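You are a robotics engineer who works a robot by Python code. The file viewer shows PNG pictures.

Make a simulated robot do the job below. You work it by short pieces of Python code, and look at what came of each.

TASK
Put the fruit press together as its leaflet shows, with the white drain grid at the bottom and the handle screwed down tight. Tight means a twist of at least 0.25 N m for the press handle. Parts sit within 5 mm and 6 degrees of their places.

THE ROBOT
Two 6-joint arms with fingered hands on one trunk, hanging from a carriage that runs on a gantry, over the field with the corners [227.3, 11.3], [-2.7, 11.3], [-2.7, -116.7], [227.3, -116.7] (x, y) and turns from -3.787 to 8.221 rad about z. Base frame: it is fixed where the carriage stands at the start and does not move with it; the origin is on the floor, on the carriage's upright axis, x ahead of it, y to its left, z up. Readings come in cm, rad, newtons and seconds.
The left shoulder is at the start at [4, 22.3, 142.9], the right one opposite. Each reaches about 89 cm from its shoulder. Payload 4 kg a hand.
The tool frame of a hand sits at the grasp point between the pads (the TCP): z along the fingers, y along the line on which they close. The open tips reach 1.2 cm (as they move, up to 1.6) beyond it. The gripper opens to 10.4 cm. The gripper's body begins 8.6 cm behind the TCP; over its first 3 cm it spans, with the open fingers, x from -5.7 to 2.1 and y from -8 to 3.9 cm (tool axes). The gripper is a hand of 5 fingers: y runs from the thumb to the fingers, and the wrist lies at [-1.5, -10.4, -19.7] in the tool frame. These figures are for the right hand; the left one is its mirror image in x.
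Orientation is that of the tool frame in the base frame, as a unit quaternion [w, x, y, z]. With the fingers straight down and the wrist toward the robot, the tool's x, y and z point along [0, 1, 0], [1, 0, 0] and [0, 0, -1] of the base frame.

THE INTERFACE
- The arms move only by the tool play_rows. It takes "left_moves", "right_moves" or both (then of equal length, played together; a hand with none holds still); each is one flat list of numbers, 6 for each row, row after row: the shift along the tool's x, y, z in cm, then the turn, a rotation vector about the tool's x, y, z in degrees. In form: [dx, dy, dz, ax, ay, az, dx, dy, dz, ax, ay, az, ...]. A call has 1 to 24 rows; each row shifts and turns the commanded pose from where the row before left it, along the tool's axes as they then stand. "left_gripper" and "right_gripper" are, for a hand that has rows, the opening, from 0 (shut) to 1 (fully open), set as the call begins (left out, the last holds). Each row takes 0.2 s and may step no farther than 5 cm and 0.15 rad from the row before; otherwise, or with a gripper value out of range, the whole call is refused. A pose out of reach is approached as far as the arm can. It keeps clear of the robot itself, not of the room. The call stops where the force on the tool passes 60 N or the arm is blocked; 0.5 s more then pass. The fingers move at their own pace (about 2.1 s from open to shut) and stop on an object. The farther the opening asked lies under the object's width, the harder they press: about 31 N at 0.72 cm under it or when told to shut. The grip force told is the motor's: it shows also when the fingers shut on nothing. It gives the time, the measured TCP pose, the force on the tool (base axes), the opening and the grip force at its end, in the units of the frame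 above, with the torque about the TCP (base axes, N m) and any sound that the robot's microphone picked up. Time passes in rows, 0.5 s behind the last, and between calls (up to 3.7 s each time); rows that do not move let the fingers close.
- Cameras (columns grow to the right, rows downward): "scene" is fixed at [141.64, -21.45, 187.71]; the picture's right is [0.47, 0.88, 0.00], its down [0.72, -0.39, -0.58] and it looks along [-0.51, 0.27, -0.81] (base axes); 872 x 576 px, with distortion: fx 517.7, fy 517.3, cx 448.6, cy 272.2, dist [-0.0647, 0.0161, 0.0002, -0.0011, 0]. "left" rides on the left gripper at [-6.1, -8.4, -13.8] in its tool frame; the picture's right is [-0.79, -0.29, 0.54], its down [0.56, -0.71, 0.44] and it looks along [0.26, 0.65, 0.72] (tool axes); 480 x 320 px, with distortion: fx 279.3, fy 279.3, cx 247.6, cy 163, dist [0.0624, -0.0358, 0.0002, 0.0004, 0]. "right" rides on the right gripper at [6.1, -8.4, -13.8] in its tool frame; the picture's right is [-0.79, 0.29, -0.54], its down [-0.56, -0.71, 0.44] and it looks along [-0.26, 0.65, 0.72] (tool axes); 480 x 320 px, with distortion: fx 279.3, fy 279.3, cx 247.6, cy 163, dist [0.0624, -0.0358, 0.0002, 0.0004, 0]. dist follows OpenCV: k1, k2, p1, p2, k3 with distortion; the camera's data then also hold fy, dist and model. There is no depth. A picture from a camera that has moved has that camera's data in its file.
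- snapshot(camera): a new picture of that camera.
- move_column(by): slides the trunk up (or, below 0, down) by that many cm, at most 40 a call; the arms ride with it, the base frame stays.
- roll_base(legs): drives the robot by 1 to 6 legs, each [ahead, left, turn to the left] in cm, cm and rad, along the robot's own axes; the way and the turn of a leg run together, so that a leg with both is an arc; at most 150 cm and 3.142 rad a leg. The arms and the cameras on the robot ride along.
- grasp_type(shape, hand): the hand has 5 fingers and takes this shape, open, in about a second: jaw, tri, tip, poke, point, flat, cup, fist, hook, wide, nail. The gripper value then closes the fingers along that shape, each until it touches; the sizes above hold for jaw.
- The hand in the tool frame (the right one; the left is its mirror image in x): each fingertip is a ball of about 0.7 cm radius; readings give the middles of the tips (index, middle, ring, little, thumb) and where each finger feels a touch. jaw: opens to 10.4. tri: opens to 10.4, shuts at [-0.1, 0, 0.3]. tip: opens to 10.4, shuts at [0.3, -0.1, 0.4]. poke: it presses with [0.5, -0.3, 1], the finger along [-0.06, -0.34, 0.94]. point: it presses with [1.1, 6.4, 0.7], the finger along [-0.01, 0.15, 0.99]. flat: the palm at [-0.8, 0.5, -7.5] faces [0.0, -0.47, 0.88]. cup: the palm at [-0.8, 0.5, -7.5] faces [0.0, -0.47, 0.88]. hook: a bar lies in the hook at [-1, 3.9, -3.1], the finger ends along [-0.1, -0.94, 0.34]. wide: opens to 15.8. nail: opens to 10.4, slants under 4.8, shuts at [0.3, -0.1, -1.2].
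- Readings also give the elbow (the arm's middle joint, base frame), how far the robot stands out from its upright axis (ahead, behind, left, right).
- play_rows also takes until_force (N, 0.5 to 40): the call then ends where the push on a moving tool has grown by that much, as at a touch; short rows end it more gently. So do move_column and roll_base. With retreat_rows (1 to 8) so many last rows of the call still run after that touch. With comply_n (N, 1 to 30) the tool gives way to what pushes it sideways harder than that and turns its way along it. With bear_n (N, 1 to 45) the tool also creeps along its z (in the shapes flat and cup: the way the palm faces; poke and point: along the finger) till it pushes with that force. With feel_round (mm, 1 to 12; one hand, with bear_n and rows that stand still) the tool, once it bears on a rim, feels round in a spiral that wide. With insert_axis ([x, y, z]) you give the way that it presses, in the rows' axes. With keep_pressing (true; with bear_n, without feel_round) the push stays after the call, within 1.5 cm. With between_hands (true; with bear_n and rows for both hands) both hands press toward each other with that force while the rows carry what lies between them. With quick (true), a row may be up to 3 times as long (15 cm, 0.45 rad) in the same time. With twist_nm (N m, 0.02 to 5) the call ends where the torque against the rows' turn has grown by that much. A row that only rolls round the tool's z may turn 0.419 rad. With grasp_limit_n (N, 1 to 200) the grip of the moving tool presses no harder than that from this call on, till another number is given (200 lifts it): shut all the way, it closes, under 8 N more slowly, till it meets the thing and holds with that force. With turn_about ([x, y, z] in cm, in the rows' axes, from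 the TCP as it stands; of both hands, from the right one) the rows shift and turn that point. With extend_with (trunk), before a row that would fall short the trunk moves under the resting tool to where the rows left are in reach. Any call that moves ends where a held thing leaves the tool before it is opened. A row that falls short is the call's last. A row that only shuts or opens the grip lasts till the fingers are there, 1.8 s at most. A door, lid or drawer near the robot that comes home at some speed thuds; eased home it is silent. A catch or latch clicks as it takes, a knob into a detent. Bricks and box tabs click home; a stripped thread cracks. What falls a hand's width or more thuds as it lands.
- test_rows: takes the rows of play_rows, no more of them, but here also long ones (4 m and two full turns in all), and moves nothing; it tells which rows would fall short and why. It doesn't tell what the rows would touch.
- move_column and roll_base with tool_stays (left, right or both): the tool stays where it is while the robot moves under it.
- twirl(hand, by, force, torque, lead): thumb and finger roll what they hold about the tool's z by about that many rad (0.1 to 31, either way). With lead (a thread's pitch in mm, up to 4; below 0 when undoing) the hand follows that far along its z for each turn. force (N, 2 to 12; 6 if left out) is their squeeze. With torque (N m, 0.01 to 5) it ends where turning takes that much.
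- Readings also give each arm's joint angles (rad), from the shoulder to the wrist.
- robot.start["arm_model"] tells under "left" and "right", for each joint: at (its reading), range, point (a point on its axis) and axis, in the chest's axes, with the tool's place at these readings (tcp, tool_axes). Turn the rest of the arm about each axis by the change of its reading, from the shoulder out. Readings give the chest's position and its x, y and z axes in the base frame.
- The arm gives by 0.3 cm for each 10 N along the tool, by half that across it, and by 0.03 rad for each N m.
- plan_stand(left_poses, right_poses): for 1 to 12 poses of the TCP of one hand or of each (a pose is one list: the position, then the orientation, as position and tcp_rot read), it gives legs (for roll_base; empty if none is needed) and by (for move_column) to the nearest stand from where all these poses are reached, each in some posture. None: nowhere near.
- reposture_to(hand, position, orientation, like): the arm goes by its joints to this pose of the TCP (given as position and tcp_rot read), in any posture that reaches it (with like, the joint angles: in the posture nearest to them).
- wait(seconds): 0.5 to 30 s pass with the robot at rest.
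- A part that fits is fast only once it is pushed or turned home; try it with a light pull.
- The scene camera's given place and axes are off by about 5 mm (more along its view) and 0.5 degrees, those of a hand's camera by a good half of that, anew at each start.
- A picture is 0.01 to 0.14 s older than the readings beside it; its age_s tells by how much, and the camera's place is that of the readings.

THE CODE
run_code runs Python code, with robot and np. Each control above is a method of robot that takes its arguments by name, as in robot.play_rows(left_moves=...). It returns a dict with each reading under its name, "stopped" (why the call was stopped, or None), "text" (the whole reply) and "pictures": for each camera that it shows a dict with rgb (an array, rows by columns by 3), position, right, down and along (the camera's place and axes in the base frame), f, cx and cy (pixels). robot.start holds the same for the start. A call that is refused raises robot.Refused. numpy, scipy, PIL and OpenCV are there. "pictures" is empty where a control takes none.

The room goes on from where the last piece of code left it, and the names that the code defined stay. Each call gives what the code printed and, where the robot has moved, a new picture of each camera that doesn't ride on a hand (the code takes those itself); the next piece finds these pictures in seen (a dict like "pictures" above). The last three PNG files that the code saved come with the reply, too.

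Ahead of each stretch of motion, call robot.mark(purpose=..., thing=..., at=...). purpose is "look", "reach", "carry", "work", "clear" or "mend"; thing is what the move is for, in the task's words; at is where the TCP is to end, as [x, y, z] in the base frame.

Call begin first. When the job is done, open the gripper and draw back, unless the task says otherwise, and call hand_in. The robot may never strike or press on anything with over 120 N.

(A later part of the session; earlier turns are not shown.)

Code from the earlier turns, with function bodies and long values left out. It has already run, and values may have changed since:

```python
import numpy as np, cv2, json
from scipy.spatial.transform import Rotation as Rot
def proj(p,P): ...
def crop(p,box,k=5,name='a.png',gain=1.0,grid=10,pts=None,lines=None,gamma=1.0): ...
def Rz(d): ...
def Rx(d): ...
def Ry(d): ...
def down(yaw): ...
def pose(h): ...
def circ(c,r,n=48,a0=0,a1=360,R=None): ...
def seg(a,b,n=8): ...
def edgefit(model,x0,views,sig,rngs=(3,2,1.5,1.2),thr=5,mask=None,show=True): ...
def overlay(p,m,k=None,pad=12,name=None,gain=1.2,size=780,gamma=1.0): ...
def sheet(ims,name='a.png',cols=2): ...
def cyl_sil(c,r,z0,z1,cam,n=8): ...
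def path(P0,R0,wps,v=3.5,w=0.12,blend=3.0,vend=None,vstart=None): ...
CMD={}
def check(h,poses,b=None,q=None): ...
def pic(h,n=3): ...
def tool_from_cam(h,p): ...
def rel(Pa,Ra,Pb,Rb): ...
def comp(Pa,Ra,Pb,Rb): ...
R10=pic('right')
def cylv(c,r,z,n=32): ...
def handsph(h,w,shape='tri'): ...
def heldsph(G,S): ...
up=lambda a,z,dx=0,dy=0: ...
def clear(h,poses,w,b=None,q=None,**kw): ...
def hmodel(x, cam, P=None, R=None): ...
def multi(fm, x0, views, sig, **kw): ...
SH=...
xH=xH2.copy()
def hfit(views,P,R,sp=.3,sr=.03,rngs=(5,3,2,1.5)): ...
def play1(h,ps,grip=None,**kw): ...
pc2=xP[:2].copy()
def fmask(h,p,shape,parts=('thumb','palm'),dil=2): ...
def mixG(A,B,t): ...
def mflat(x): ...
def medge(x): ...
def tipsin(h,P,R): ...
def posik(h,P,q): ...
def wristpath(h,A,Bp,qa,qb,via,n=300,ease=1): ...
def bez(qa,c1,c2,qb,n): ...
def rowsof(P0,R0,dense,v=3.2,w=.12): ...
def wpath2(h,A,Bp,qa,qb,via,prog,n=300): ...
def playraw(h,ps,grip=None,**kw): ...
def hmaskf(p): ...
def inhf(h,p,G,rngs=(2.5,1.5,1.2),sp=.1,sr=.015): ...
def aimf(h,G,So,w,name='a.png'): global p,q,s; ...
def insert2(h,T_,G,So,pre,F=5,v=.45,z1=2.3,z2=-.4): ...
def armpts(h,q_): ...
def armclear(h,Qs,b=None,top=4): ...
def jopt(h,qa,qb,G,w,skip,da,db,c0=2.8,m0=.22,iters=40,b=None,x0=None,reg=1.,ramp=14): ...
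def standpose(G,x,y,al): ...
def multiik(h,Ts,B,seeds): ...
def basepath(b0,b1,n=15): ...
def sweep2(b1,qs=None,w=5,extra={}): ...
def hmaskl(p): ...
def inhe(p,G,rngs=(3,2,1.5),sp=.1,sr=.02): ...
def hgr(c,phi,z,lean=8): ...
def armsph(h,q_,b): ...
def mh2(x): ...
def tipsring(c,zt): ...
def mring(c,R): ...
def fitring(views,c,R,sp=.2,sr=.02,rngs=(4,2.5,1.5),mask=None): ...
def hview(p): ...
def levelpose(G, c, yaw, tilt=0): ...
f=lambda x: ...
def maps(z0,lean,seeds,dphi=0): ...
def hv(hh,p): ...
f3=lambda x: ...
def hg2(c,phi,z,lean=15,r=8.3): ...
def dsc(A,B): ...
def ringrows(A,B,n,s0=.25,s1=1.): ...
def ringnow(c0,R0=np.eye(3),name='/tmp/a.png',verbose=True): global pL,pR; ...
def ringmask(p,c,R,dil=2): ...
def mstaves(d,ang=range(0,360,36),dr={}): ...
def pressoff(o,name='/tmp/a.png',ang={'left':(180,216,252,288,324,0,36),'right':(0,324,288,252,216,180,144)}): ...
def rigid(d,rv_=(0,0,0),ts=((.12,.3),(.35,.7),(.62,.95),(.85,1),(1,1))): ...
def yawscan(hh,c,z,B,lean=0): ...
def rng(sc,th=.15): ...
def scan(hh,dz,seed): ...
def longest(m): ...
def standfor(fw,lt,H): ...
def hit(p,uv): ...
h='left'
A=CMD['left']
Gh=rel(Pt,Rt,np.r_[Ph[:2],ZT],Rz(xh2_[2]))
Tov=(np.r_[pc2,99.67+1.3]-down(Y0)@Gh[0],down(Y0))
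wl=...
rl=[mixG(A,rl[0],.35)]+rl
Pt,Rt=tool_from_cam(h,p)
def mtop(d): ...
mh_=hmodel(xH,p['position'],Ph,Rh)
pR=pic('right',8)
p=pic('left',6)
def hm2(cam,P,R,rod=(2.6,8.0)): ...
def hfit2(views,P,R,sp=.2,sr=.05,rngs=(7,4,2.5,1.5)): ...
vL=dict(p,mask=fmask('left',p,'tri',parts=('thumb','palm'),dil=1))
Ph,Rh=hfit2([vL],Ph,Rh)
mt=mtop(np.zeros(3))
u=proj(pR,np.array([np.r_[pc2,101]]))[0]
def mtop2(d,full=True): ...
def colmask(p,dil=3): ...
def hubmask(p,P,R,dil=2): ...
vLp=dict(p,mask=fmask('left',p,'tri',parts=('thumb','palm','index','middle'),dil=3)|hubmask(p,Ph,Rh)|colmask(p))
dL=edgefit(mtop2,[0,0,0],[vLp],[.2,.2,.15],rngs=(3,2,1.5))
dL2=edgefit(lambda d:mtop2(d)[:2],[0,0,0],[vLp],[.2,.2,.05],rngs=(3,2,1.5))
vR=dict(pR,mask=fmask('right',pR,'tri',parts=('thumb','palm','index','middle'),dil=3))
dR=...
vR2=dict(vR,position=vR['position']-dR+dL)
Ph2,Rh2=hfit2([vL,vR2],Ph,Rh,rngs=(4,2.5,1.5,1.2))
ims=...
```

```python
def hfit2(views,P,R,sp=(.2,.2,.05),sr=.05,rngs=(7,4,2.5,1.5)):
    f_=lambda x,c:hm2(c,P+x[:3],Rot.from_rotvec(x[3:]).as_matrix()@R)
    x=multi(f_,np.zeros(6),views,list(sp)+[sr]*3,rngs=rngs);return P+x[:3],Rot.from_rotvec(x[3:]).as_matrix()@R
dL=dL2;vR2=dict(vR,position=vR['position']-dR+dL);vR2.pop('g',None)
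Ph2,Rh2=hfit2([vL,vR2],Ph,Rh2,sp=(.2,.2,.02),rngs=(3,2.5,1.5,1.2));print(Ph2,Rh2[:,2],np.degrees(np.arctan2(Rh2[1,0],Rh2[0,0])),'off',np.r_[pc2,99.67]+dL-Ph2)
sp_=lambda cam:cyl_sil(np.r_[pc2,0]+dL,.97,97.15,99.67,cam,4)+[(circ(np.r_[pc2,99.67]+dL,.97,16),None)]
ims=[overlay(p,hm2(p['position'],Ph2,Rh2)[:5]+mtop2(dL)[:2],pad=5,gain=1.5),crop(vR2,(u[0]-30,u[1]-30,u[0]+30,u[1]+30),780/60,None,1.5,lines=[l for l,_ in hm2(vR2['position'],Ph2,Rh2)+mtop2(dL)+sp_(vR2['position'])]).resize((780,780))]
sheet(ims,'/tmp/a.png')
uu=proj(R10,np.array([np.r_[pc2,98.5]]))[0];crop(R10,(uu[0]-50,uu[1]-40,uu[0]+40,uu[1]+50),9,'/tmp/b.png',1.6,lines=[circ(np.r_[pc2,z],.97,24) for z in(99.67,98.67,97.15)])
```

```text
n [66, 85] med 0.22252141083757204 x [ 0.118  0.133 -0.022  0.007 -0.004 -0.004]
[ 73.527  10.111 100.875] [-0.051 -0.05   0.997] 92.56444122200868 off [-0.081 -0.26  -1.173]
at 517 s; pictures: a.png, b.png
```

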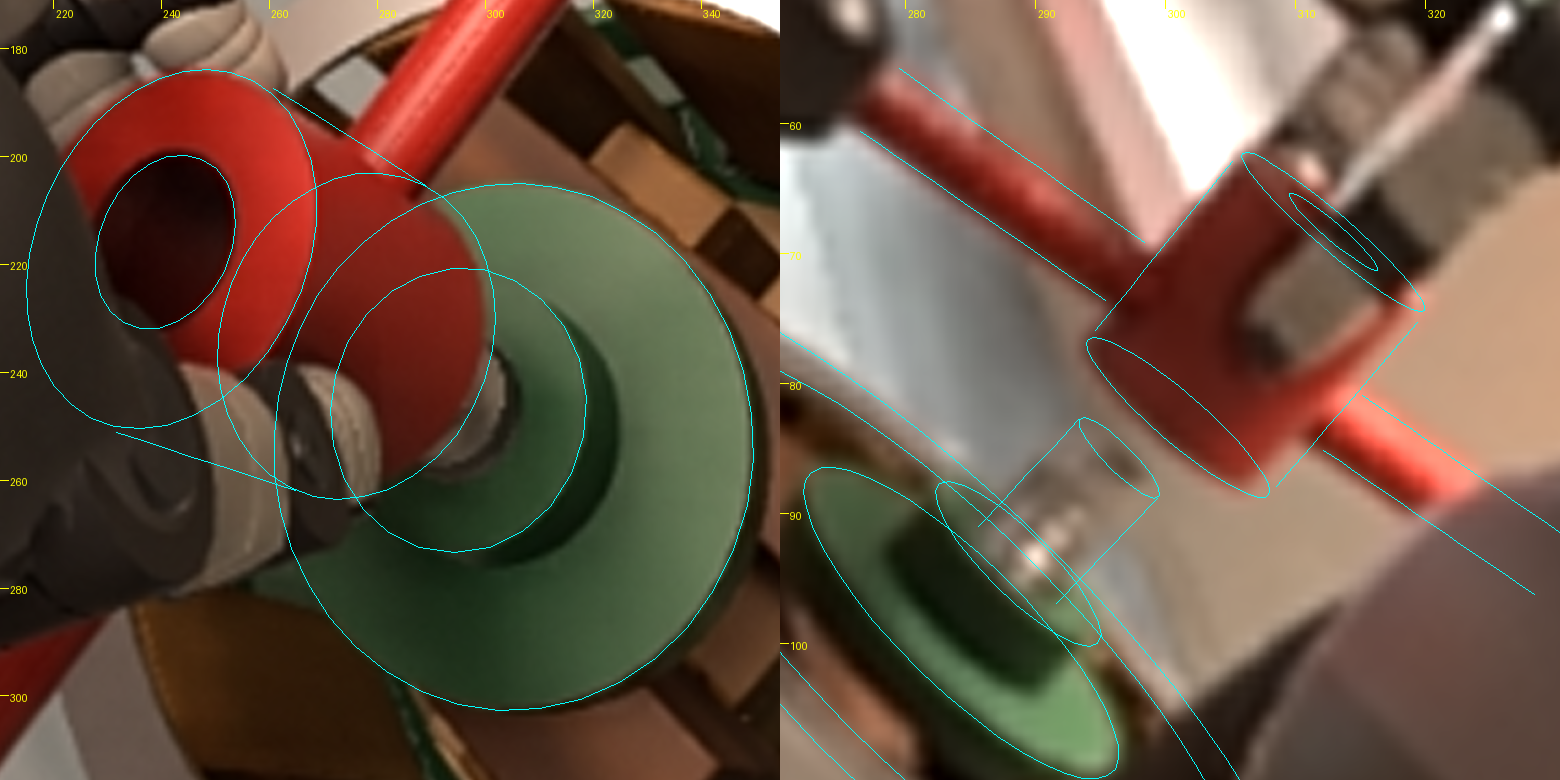

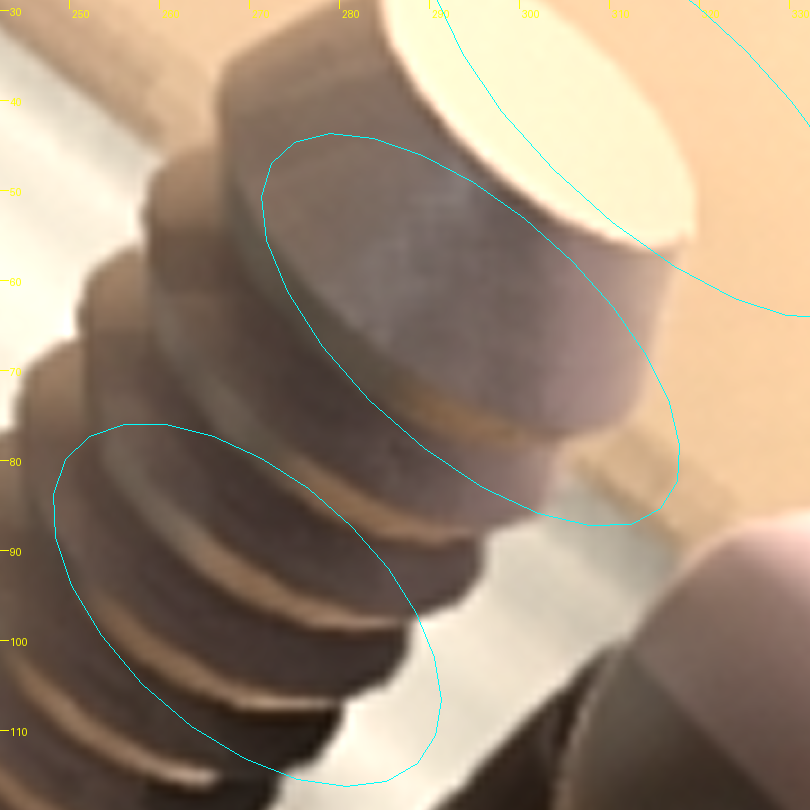

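```python
Pt,Rt=tool_from_cam('left',p);CMD['left']=(Pt,CMD['left'][1]);A=CMD['left']
Pb=np.array([73.45,10.03,100.89]);zax=np.array([-.028,-.04,1]);zax/=np.linalg.norm(zax);rvv=np.cross(zax,[0,0,1]);tg=np.r_[pc2+dL[:2],99.7]
ps=[]
for dz,s_ in((.95,.5),(.6,.9),(.3,1),(.05,1),(-.2,1),(-.45,1),(-.7,1),(-.95,1),(-1.2,1),(-1.45,1),(-1.7,1)):
    Q=Rot.from_rotvec(rvv*s_).as_matrix();c_=Pb+(tg-Pb)*s_;c_[2]=tg[2]+dz;ps.append((c_+Q@(A[0]-Pb),Q@A[1]))
Gh2=rel(*A,Pb,Rot.from_rotvec(-rvv).as_matrix()@Rz(92.6));z_before=pose('left')[0][2]
r=play1('left',ps,until_force=4);print('dz',pose('left')[0][2]-z_before)
def look(Pg=None,Rg=None,show=True):
    global p,pR,Ph,Rh,vR2
    p=pic('left',4);pR=pic('right',6);Pt,Rt=tool_from_cam('left',p)
    if Pg is None:Pg,Rg=comp(Pt,Rt,*Gh2)
    vL=dict(p,mask=fmask('left',p,'tri',parts=('thumb','palm'),dil=1));vR=dict(pR,mask=fmask('right',pR,'tri',parts=('thumb','palm','index','middle'),dil=3))
    vR2=dict(vR,position=vR['position']-dR);vR2.pop('g',None)
    Ph,Rh=hfit2([vL,vR2],Pg,Rg,sp=(.2,.2,.15),rngs=(4,2.5,1.5,1.2));print('handle',Ph,Rh[:,2],round(np.degrees(np.arctan2(Rh[1,0],Rh[0,0])),1),'in tool',rel(Pt,Rt,Ph,Rh)[0])
    ims=[overlay(p,hm2(p['position'],Ph,Rh)+mtop2(np.zeros(3))[:2],pad=5,gain=1.5),crop(vR2,(u[0]-40,u[1]-40,u[0]+40,u[1]+40),780/80,None,1.5,lines=[l for l,_ in hm2(vR2['position'],Ph,Rh)+mtop2(np.zeros(3))[:2]]).resize((780,780))]
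    sheet(ims,'/tmp/a.png')
look()
```

```text
left t 518.9 P [ 73.33  10.07 102.46] yaw 160.1 z-axis [-0.027 -0.038 -0.999] F [-0.8, 3.2, -4.6] T [-0.01, -0.09, 0.05] w 2.64 g 21.7 stopped: stopped in row 7 (left hand): the force on the tool changed by as much as was asked; the commanded pose now lies on the row's line, as far along as the tool got
    left_touch: [[-0.59, 1.69, 0.37], [0.9, 1.78, 0.55], -, -, [-0.05, -2.06, 0.28]]
    left joints allow a turn about the tool's z of: [3.316, -1.047]
    stopped in row 7 (left hand): the force on the tool changed by as much as was asked; the commanded pose now lies on the row's line, as far along as the tool got
dz -1.490000000000009
n [76, 77] med 0.2377549438465023 x [ 0.119  0.138  0.039  0.013 -0.029  0.   ]
handle [73.574  9.932 99.331] [-0.029 -0.014  0.999] 92.7 in tool [-0.033 -0.176  3.06 ]
at 519 s; pictures: scene, a.png
```

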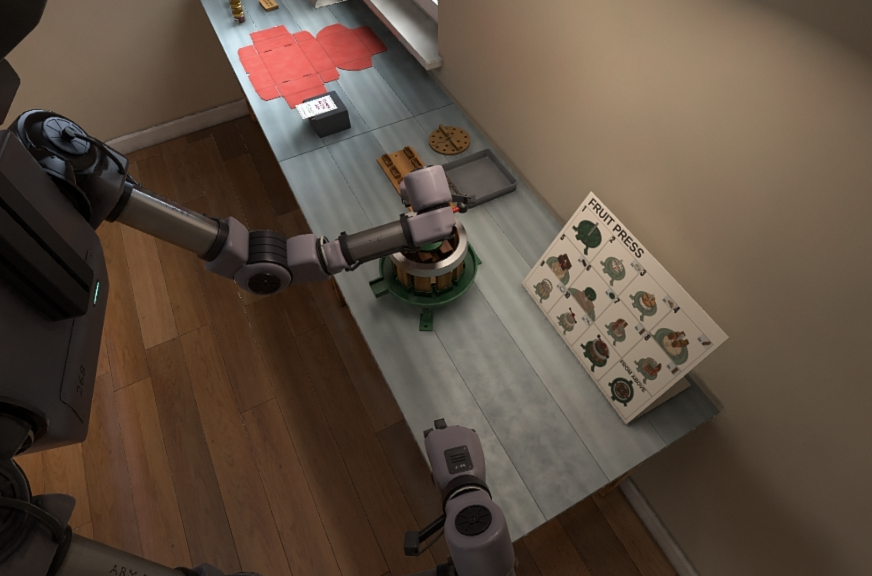

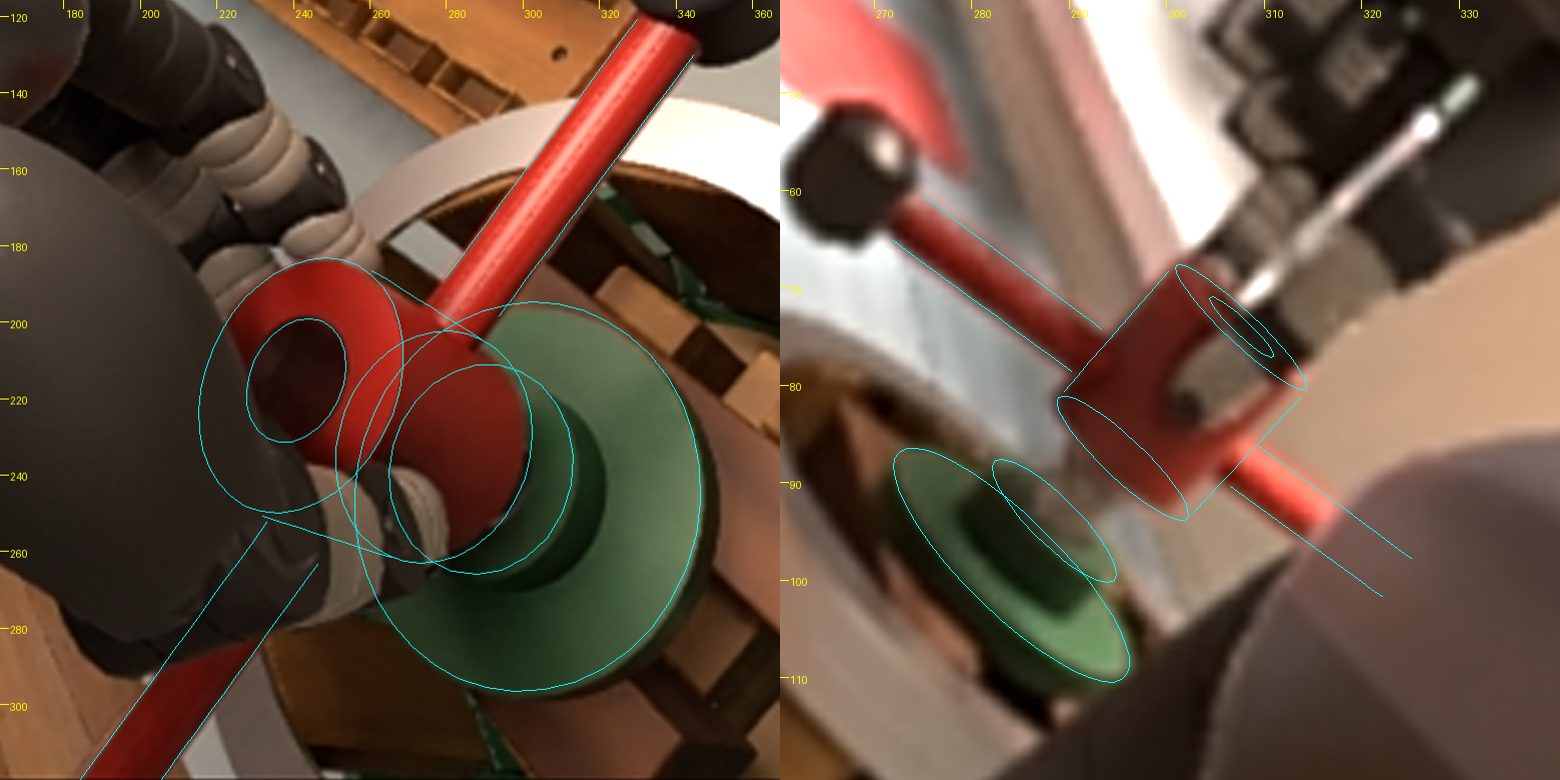

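```python
A=(pose('left')[0],ps[-1][1]);CMD['left']=A;z_before=A[0][2]
ps2=[(A[0]+[-.03,.11,-dz],A[1]) for dz in(0.03,.2,.4,.6,.8,1.0,1.2,1.4)]
r=play1('left',ps2,until_force=7);print('dz',pose('left')[0][2]-z_before)
look()
```

```text
left t 520.3 P [ 73.32  10.06 102.4 ] yaw 160.0 z-axis [-0.028 -0.039 -0.999] F [-0.2, 0.4, -3.7] T [-0.05, -0.1, 0.02] w 2.64 g 21.7 stopped: stopped in row 5 (left hand): the force on the tool changed by as much as was asked; the commanded pose now lies on the row's line, as far along as the tool got
    left_touch: [[-0.55, 1.69, 0.43], [1.0, 1.85, 0.52], -, -, [0.2, -2.01, 0.35]]
    left joints allow a turn about the tool's z of: [3.316, -1.047]
    stopped in row 5 (left hand): the force on the tool changed by as much as was asked; the commanded pose now lies on the row's line, as far along as the tool got
dz -0.05999999999998806
n [69, 82] med 0.20104810248377475 x [ 0.043  0.046 -0.069  0.014 -0.03  -0.029]
handle [73.42  10.008 99.291] [-0.03  -0.014  0.999] 91.1 in tool [ 0.073 -0.137  3.173]
at 520 s; pictures: scene, a.png
```

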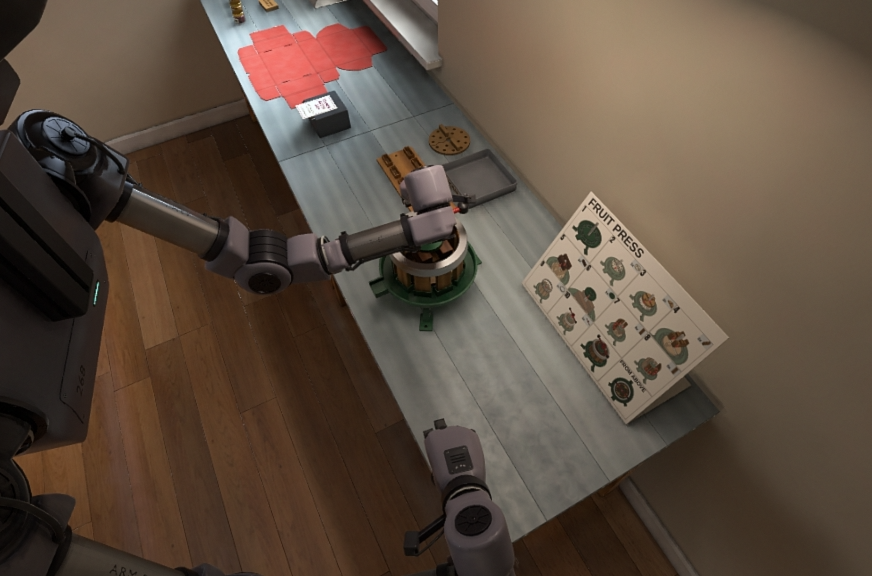

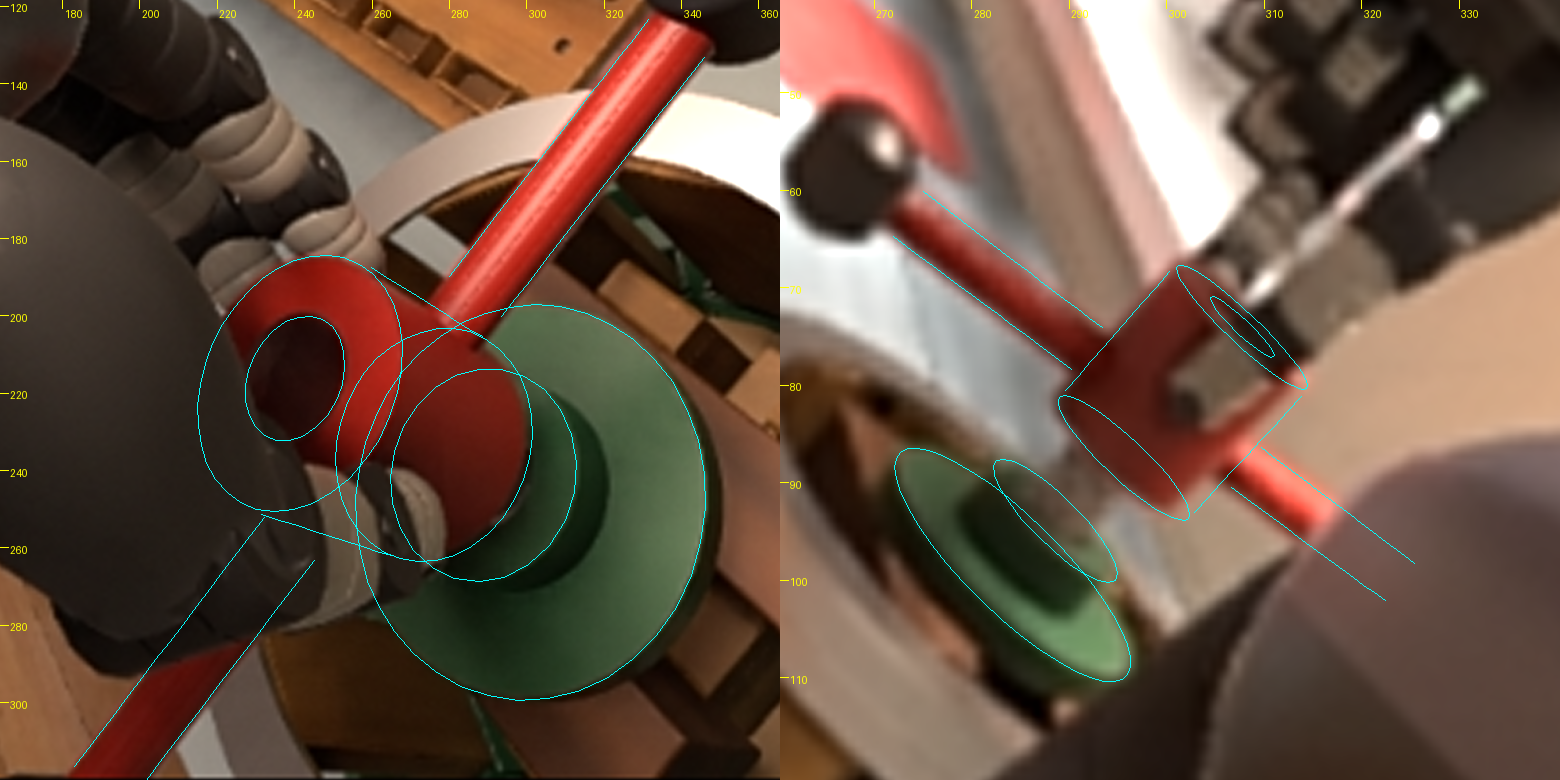

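```python
robot.mark(purpose='work',thing='press handle',at=[73.36,9.86,102.1])
A=(tool_from_cam('left',p)[0],ps[-1][1]);CMD['left']=A;ax_=np.array([73.38,9.95,0]);print(A[0])
def turnrows(A,ax_,deg,dz,n):
    w_=np.ones(n);w_[:2]=[.4,.75];w_[-2:]=[.75,.4];t=np.cumsum(w_)/w_.sum()
    return [(ax_+Rz(deg*s_)@(A[0]-ax_)+[0,0,-dz*s_-.08*min(1,s_*8)],Rz(deg*s_)@A[1]) for s_ in t]
ps3=turnrows(A,ax_,-150,.22,21);print(check('left',ps3))
r=play1('left',ps3,twist_nm=.18)
Gh2=rel(*tool_from_cam('left',p),Ph,Rh) if 0 else rel(A[0],A[1],np.array([73.4,9.95,99.3]),Rz(91.1))
look()
```

```text
[ 73.406  10.251 102.459]
(True, (np.float64(0.33), np.float64(0.35), array([ 0.523,  0.417,  1.388,  0.984, -1.621, -1.12 ])))
left t 525.0 P [ 73.42   9.52 102.17] yaw 10.2 z-axis [ 0.001  0.051 -0.999] F [0.0, -5.2, 1.3] T [-0.01, 0.1, 0.04] w 2.71 g 21.5 stopped: None
    left_touch: [[-0.61, 1.63, 0.37], [0.87, 1.68, 0.29], -, -, [-0.08, -2.11, 0.35]]
    left joints allow a turn about the tool's z of: [1.222, -3.491]
n [79, 102] med 0.29416845200343533 x [-0.013 -0.013  0.084  0.004 -0.     0.044]
handle [73.446  9.879 99.083] [ 0.002 -0.006  1.   ] -56.2 in tool [ 0.129 -0.151  3.083]
at 525 s; pictures: scene, a.png
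```

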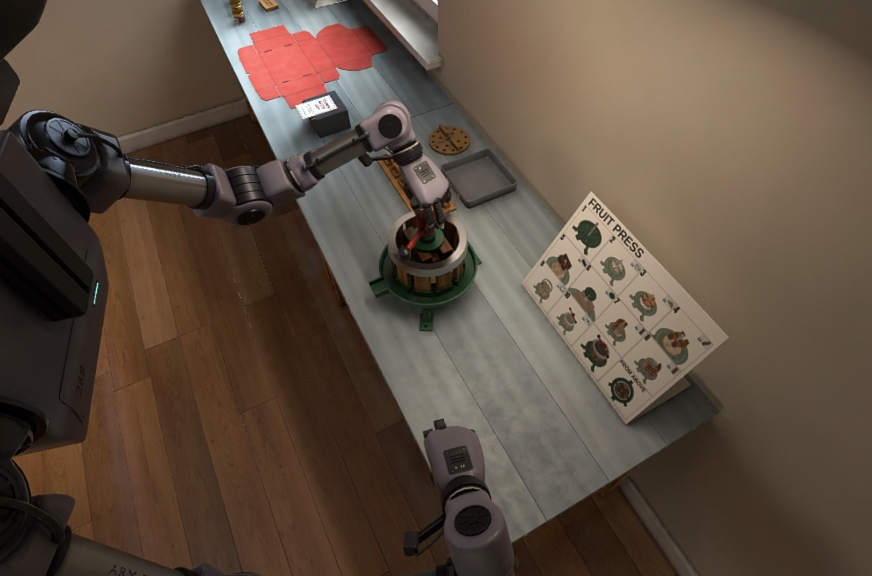

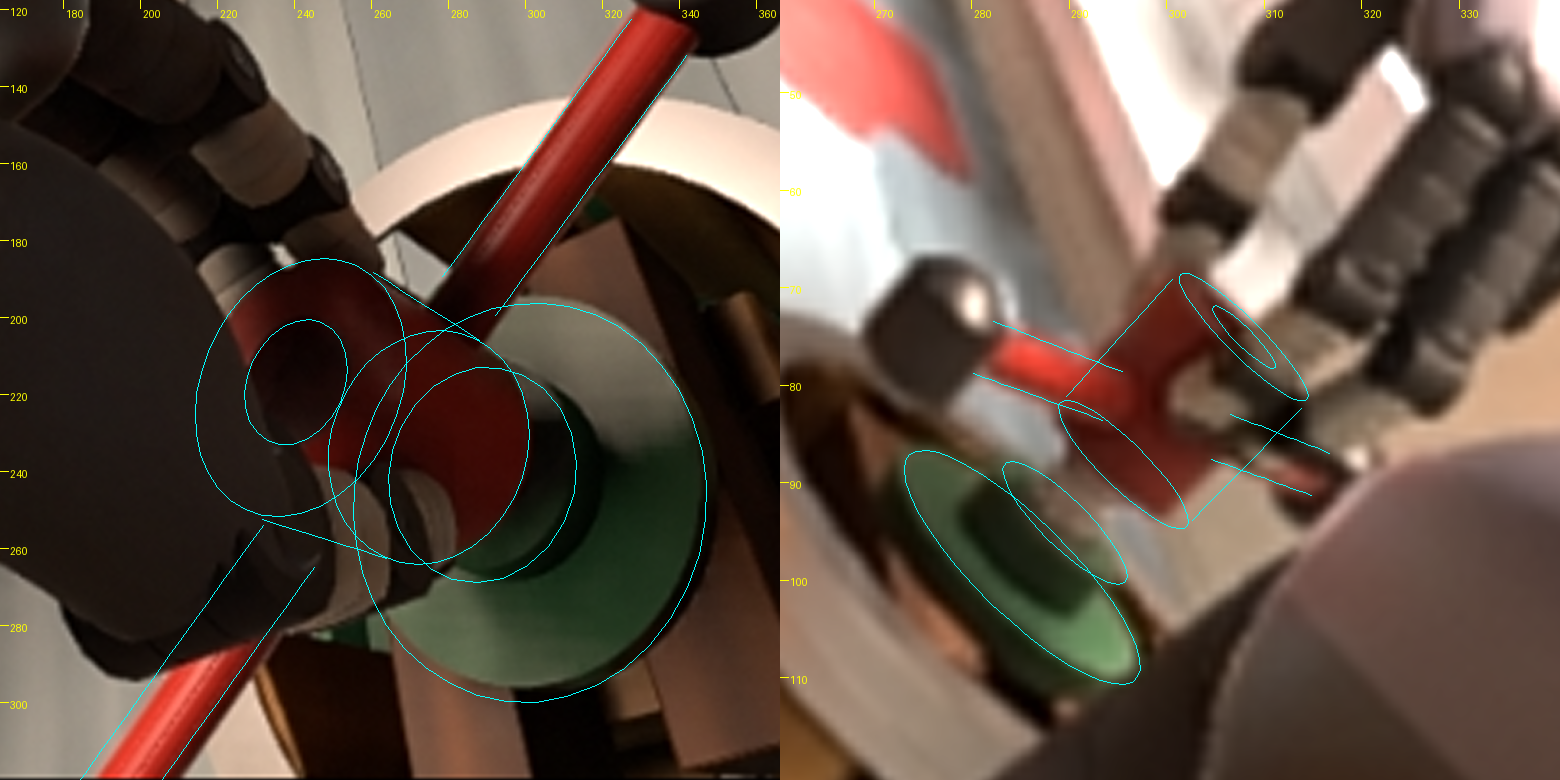

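```python
A=CMD['left'];ps4=[(A[0]+[0,-.07,dz],A[1]) for dz in(.15,.3,.42,.42,.42,.42,.42)]
r=play1('left',ps4);look()
```

```text
left t 526.5 P [ 73.42   9.42 102.27] yaw 10.2 z-axis [-0.     0.05  -0.999] F [-0.2, -1.5, -9.8] T [-0.04, 0.04, 0.01] w 2.69 g 22.0 stopped: None
    left_mean force: [0.45, -0.82, -9.84]
    left_touch: [[-0.56, 1.66, 0.46], [0.92, 1.62, 0.4], -, -, [0.07, -2.09, 0.27]]
    right_mean force: [0.37, -0.04, 0.24]
    left joints allow a turn about the tool's z of: [0.698, -3.491]
n [83, 100] med 0.4036083260863277 x [ 0.023  0.078 -0.03   0.001  0.002  0.008]
handle [73.439  9.908 99.058] [ 0.007 -0.002  1.   ] -58.1 in tool [ 0.206 -0.101  3.201]
at 527 s; pictures: scene, a.png
```

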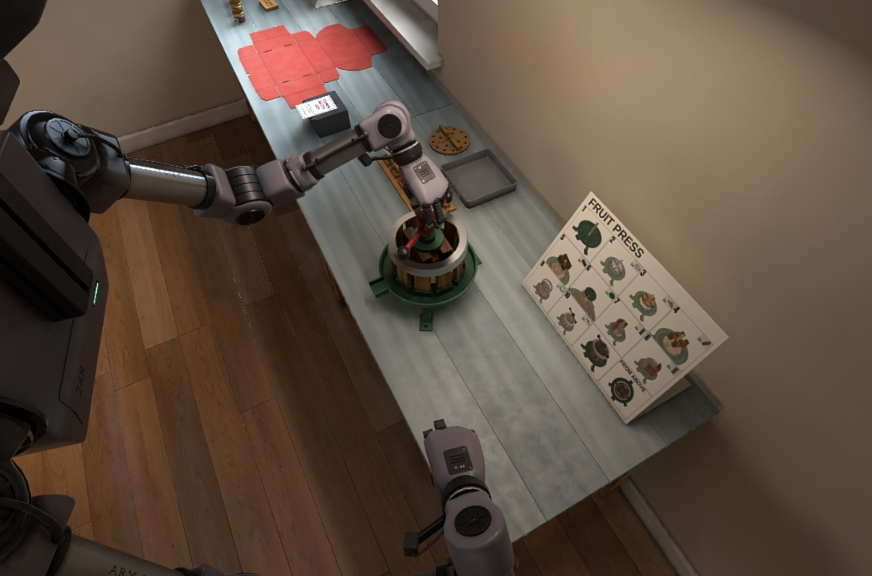

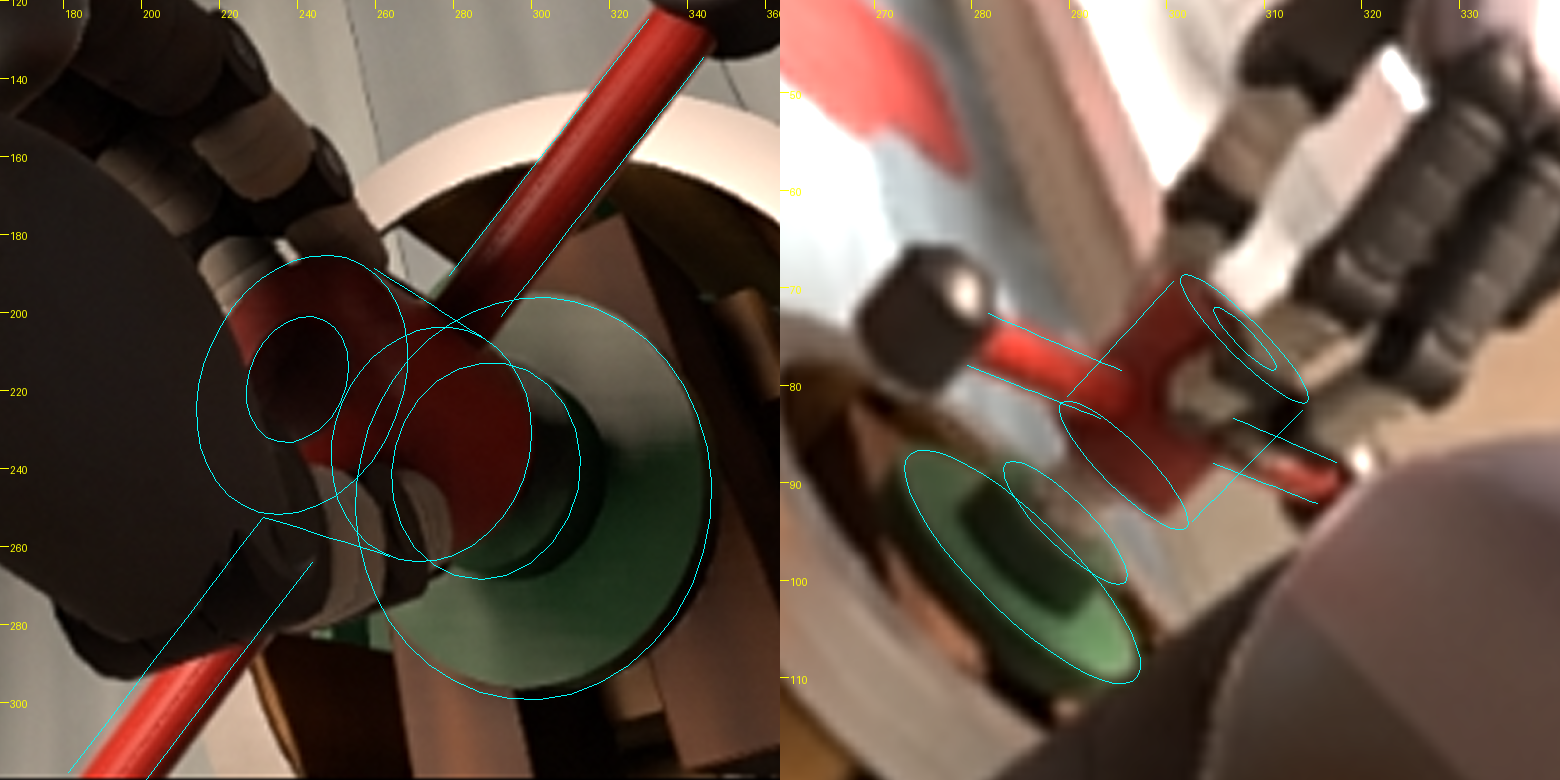

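```python
cS=np.array([73.40,9.88])
def hdist(X,rr,a,zb):
    L=(X-np.r_[cS,zb])@Rz(a)
    dr=np.hypot(np.hypot(L[:,1],L[:,2]-1.45),np.maximum(np.abs(L[:,0])-9,0))-.545-rr
    rad=np.hypot(L[:,0],L[:,1])-2.06;dh=np.hypot(np.maximum(rad,0),np.maximum(L[:,2]-3.85,0))-rr
    dk=np.hypot(np.maximum(np.hypot(np.abs(L[:,0])-9.5,L[:,1])-.45,0),np.maximum(np.abs(L[:,2]-1.45)-.35,0))-.9-rr
    return dr,dh,dk
S0_,N0_=handsph('left',.1,'tri')
def crankpose(phi,zb,Rc,R,dzt=-.15):
    tip=R@np.array([.1,0,.35]);return np.r_[cS+Rc*Rz(phi)[:2,0],zb+1.45+dzt]-tip,R
for roll_,Rc in((8,6.6),(14,6.6),(14,6.2),(14,7.0)):
    Rk=down(40)@Ry(roll_);o_=[]
    for phi in range(0,360,30):
        P,R=crankpose(phi,98,Rc,Rk);X=S0_[:,:3]@R.T+P
        for a in np.arange(phi-50,phi,.5):
            dr,dh,dk=hdist(X,S0_[:,3],a,98)
            if min(dr.min(),dk.min())<0:break
        o_.append((phi,round(phi-a),str(N0_[dr.argmin()])[:3],round(dh.min(),1),round(dk.min(),1)))
    print(roll_,Rc,[(a,b,c,float(d),float(e)) for a,b,c,d,e in o_])
for yw in(20,30,40,50,60):
    Rk=down(yw)@Ry(12);ps5=[mixG(CMD['left'],crankpose(-26,99,6.6,Rk),t) for t in(.25,.5,.75)]+[crankpose(ph,98,6.6,Rk) for ph in range(-26,-400,-24)];print(yw,check('left',ps5)[1][:2])
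```

```text
8 6.6 [(0, 19, 'thu', 2.6, 1.2), (30, 17, 'thu', 1.7, -0.0), (60, 21, 'ind', 1.4, -0.0), (90, 24, 'ind', 1.9, 0.5), (120, 27, 'ind', 3.0, 0.8), (150, 24, 'ind', 1.7, 0.8), (180, 23, 'mid', 0.6, 1.3), (210, 22, 'mid', 0.8, 1.7), (240, 18, 'mid', 1.1, 0.9), (270, 14, 'thu', 0.7, 0.1), (300, 18, 'thu', 1.1, 0.5), (330, 20, 'thu', 1.6, 1.1)]
14 6.6 [(0, 20, 'thu', 2.9, 1.2), (30, 18, 'thu', 1.8, -0.0), (60, 23, 'ind', 1.2, -0.0), (90, 26, 'ind', 1.6, 0.5), (120, 28, 'ind', 2.6, 1.0), (150, 26, 'ind', 1.3, 1.1), (180, 22, 'mid', 0.3, 1.3), (210, 20, 'mid', 0.8, 1.6), (240, 18, 'mid', 1.3, 1.0), (270, 14, 'thu', 1.1, 0.1), (300, 18, 'thu', 1.7, 0.4), (330, 20, 'thu', 2.1, 0.9)]
14 6.2 [(0, 22, 'thu', 2.5, 1.5), (30, 18, 'thu', 1.4, 0.1), (60, 22, 'ind', 0.9, 0.1), (90, 28, 'ind', 1.2, 0.8), (120, 30, 'ind', 2.3, 1.4), (150, 28, 'ind', 1.0, 1.4), (180, 24, 'mid', -0.0, 1.6), (210, 22, 'mid', 0.5, 2.0), (240, 20, 'mid', 0.9, 1.3), (270, 14, 'thu', 0.9, 0.4), (300, 18, 'thu', 1.5, 0.7), (330, 21, 'thu', 1.9, 1.3)]
14 7.0 [(0, 18, 'thu', 3.2, 1.0), (30, 18, 'thu', 2.1, -0.0), (60, 24, 'ind', 1.5, -0.0), (90, 24, 'ind', 1.9, 0.2), (120, 27, 'ind', 3.0, 0.8), (150, 24, 'ind', 1.7, 0.7), (180, 20, 'mid', 0.6, 0.9), (210, 20, 'mid', 1.1, 1.3), (240, 16, 'mid', 1.6, 0.7), (270, 15, 'thu', 1.4, -0.0), (300, 16, 'thu', 1.8, 0.0), (330, 18, 'thu', 2.3, 0.6)]
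20 (np.float64(0.43), np.float64(0.32))
30 (np.float64(0.45), np.float64(0.36))
40 (np.float64(0.46), np.float64(0.38))
50 (np.float64(0.47), np.float64(0.38))
60 (np.float64(0.41), np.float64(0.4))
at 527 s; pictures: none, as the robot has not moved
```

```python
def crankpose(phi,zb,Rc,R,dzt=-.1,off=(0,0)):
    tip=R@np.array([.1,0,.35]);return np.r_[cS+off+Rc*Rz(phi)[:2,0],zb+1.45+dzt]-tip,R
def evalc(roll_,ln,Rc,ox,oy,verbose=False):
    Rk=down(40)@Rx(-ln)@Ry(roll_);o_=[]
    for phi in range(0,360,20):
        P,R=crankpose(phi,98,Rc,Rk,off=(ox,oy));X=S0_[:,:3]@R.T+P
        for a in np.arange(phi-44,phi,1.):
            dr,dh,dk=hdist(X,S0_[:,3],a,98)
            if min(dr.min(),dk.min())<0:break
        o_.append((phi,phi-a,dh.min(),dk.min()))
    o_=np.array(o_)
    if verbose:print(o_.round(1).T)
    return o_[:,2].min(),o_[:,3].min()
best=[]
for roll_ in(4,9):
  for ln in(0,6,12):
    for Rc in(6.5,6.9):
      for of in(0,.35):
        a_,b_=evalc(roll_,ln,Rc,-of,-of*.6);best.append((round(min(a_,b_+1),2),round(a_,2),round(b_,2),roll_,ln,Rc,of))
for x_ in sorted(best,reverse=True)[:8]:print(x_)
```

```text
(np.float64(0.9), np.float64(1.16), np.float64(-0.1), 9, 6, 6.9, 0)
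(np.float64(0.9), np.float64(1.08), np.float64(-0.1), 9, 0, 6.9, 0.35)
(np.float64(0.9), np.float64(1.03), np.float64(-0.1), 4, 6, 6.9, 0)
(np.float64(0.9), np.float64(0.92), np.float64(-0.1), 4, 6, 6.9, 0.35)
(np.float64(0.89), np.float64(0.89), np.float64(-0.1), 9, 6, 6.9, 0.35)
(np.float64(0.84), np.float64(0.84), np.float64(-0.06), 4, 0, 6.9, 0.35)
(np.float64(0.81), np.float64(0.81), np.float64(-0.05), 9, 6, 6.5, 0)
(np.float64(0.8), np.float64(0.8), np.float64(-0.07), 9, 0, 6.9, 0)
at 527 s; pictures: none, as the robot has not moved
```

```python
A=CMD['left'];Rk=down(40)@Rx(-4)@Ry(9);OFF=np.array([-.15,-.1]);PITCH=.55;zb0=99.06;ph0=-40
ck=lambda ph:crankpose(ph,zb0-PITCH*max(ph0-ph,0)/360,6.9,Rk,off=OFF)
c1=[A,A,up(A,.4),up(A,1.4),(A[0]+[.25,.05,2.4],mixG(A,(A[0],Rk),.08)[1]),(A[0]+[.7,.05,2.7],mixG(A,(A[0],Rk),.15)[1])]
B=c1[-1];S1=ck(-12)
ent=[]
for s_,dz,sr in((.2,0,.2),(.5,-.1,.42),(.8,-.5,.64),(.97,-1.5,.85)):
    P=B[0]+(S1[0]-B[0])*s_;P[2]=B[0][2]+dz;ent.append((P,mixG(B,S1,sr)[1]))
ent+=[up(ck(-16),1.3),up(ck(-24),.3)]
phs=[-33,-43,-56,-73,-94];
while phs[-1]>-540:phs.append(phs[-1]-24)
phs+=[phs[-1]-17,phs[-1]-25];print(phs[-1],len(phs))
c2=ent+[ck(ph) for ph in phs]
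for T,w_ in zip(ent+[ck(-33)],(4.4,3.6,2.7,1.8,1,.4,.1)):
    S_,N_=handsph('left',w_,'tri');print([round(d.min(),1) for d in hdist(S_[:,:3]@T[1].T+T[0],S_[:,3],-58,99.06)],end=' ')
print(check('left',c1+c2),clear('left',c2,.1,skip=('spindle',)))
r=play1('left',c1,5.0/10.4)
if not r['stopped']:
    r=play1('left',c2,.012,grasp_limit_n=22)
    Pg=np.r_[cS,zb0-PITCH*(ph0-phs[-1])/360];look(Pg,Rz(phs[-1]-20))
```

```text
-575 26
[np.float64(3.5), np.float64(1.4), np.float64(6.7)] [np.float64(3.1), np.float64(1.3), np.float64(6.2)] [np.float64(3.1), np.float64(2.2), np.float64(4.9)] [np.float64(3.0), np.float64(3.1), np.float64(4.1)] [np.float64(2.1), np.float64(3.1), np.float64(2.9)] [np.float64(1.2), np.float64(2.0), np.float64(1.8)] [np.float64(0.4), np.float64(1.7), np.float64(0.9)] (True, (np.float64(0.36), np.float64(0.35), array([ 0.376,  0.48 ,  1.445,  0.812, -1.19 , -0.758]))) [(3.68, 'hoop', 'thumb', 31), (3.71, 'disc', 'index', 30), (3.94, 'boss', 'index', 29), (4.05, 'D2', 'index', 31)]
left t 530.0 P [ 74.21   9.53 105.16] yaw 14.6 z-axis [ 0.004  0.068 -0.998] F [0.2, -0.2, -0.2] T [0.03, 0.01, 0.02] w 5.06 g 0.2 stopped: None
    left joints allow a turn about the tool's z of: [0.698, -3.142]
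left t 537.1 P [67.63 13.73 99.88] yaw 39.7 z-axis [-0.049  0.164 -0.985] F [0.6, -0.2, -0.4] T [0.01, -0.01, 0.03] w 0.0 g 21.7 stopped: None
    left_touch: [-, [0.92, 2.08, 0.04], -, -, -]
    left joints allow a turn about the tool's z of: [1.222, -3.142]
n [103, 117] med 0.2884478793482016 x [-0.139  0.049  0.179  0.005  0.012 -0.004]
handle [73.261  9.929 98.421] [ 0.012 -0.005  1.   ] 124.8 in tool [-6.698  1.701  0.542]
at 537 s; pictures: scene, a.png
```

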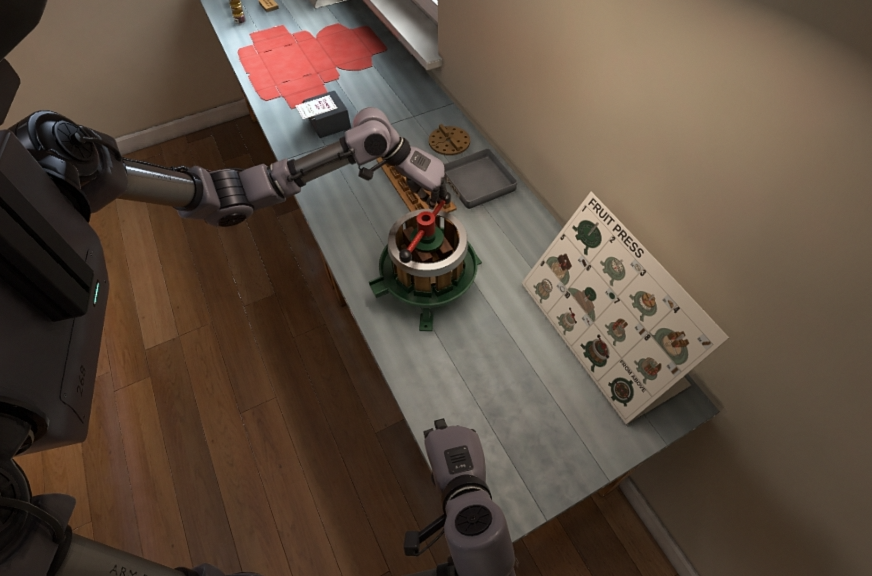

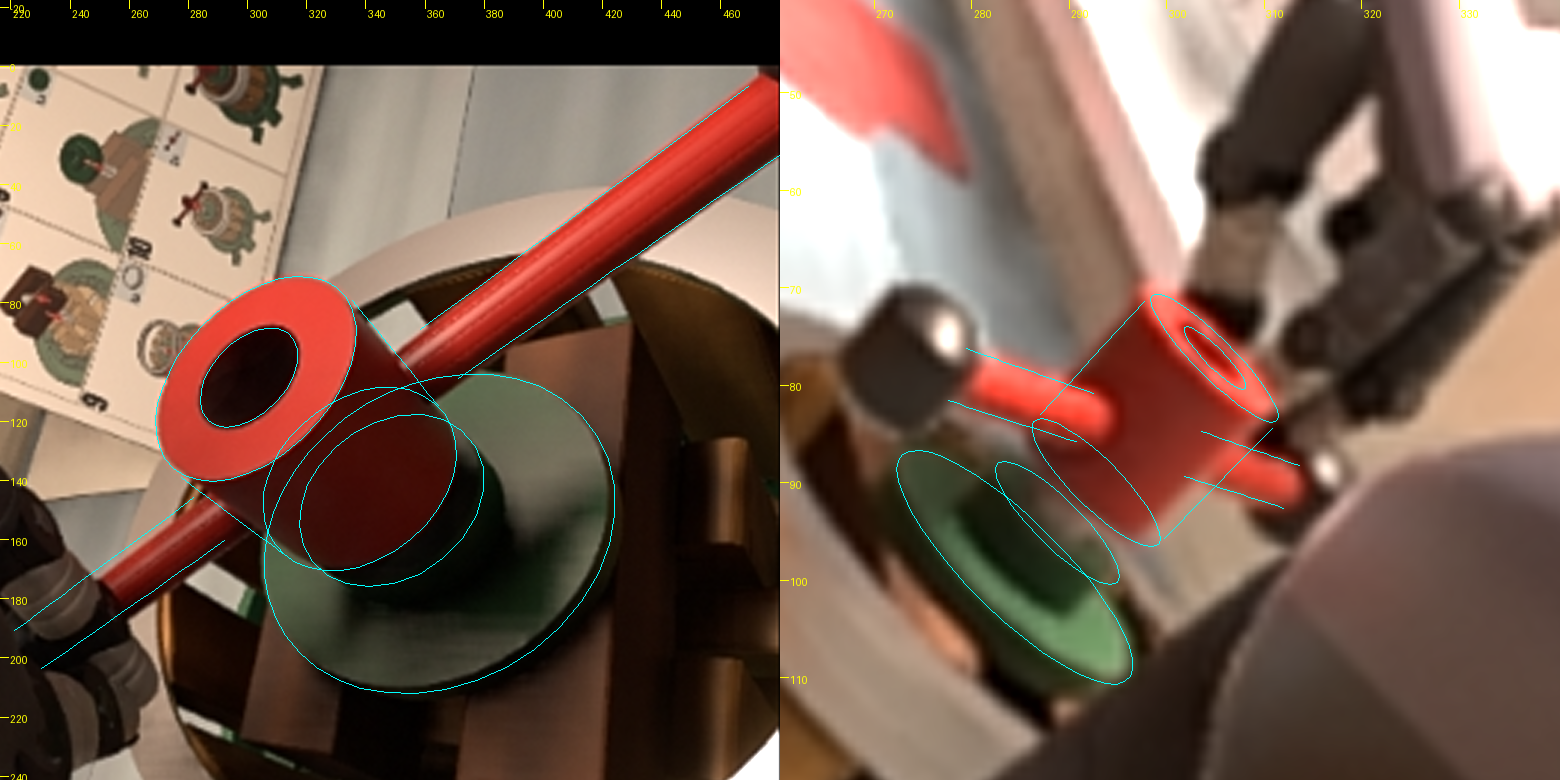

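```python
pR=pic('right',12);RFIX={k:v for k,v in pR.items() if k not in('rgb','g','raw')};RMASK=fmask('right',pR,'tri',parts=('thumb','palm','index','middle'),dil=3)
def rview(n=12):
    q=pic('right',n);return dict(RFIX,rgb=q['rgb'],mask=RMASK)
vR=dict(RFIX,rgb=pR['rgb'],mask=RMASK)
def mside(d,zb=97.15):
    c=np.r_[pc2+d[:2],0];cam=RFIX['position']
    return [(circ(c+[0,0,95.72+d[2]],3.82,40),lambda X,cp:((cp-X)[:,:2]*(X-c)[:,:2]).sum(1)>0),cylv(c,3.82,94.77+d[2],40),cylv(c,2.0,95.72+d[2],24),cylv(c,2.0,zb+d[2],24),(circ(c+[0,.05,95.33+d[2]],9.0,60),None),(circ(c+[0,.05,95.33+d[2]],7.34,60),None),cylv(c+[0,.05,0],9.29,95.33-2.27+d[2],60)]
dR=edgefit(mside,[0,0,0],[vR],[.2,.2,.3],rngs=(2,1.5,1.2))
def hside(v,z0,a0):
    return edgefit(lambda x:hm2(RFIX['position'],np.r_[pc2+dR[:2]+np.array([.55,.83])*x[2],x[0]+dR[2]],Rz(x[1])),[z0,a0,0],[v],[.3,5,.08],rngs=(2.5,1.5,1.2))
xs=hside(vR,98.35,124.8);HS=[(-575,xs,vR)]
def showside(v,xs):
    ls=[l for l,_ in hm2(RFIX['position'],np.r_[pc2+dR[:2]+np.array([.55,.83])*xs[2],xs[0]+dR[2]],Rz(xs[1]))+mside(dR)[:4]];bx=(265,62,320,117)
    sheet([crop(v,bx,14,None,1.6,lines=ls,gamma=.8),crop(v,bx,14,None,1.6,gamma=.8)],'/tmp/a.png')
showside(vR,xs)
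```

```text
n [121] med 0.27059061868939377 x [ 0.354 -0.122  0.104]
n [118] med 0.20273487453633854 x [ 98.309 125.731  -0.025]
at 537 s; pictures: a.png
```

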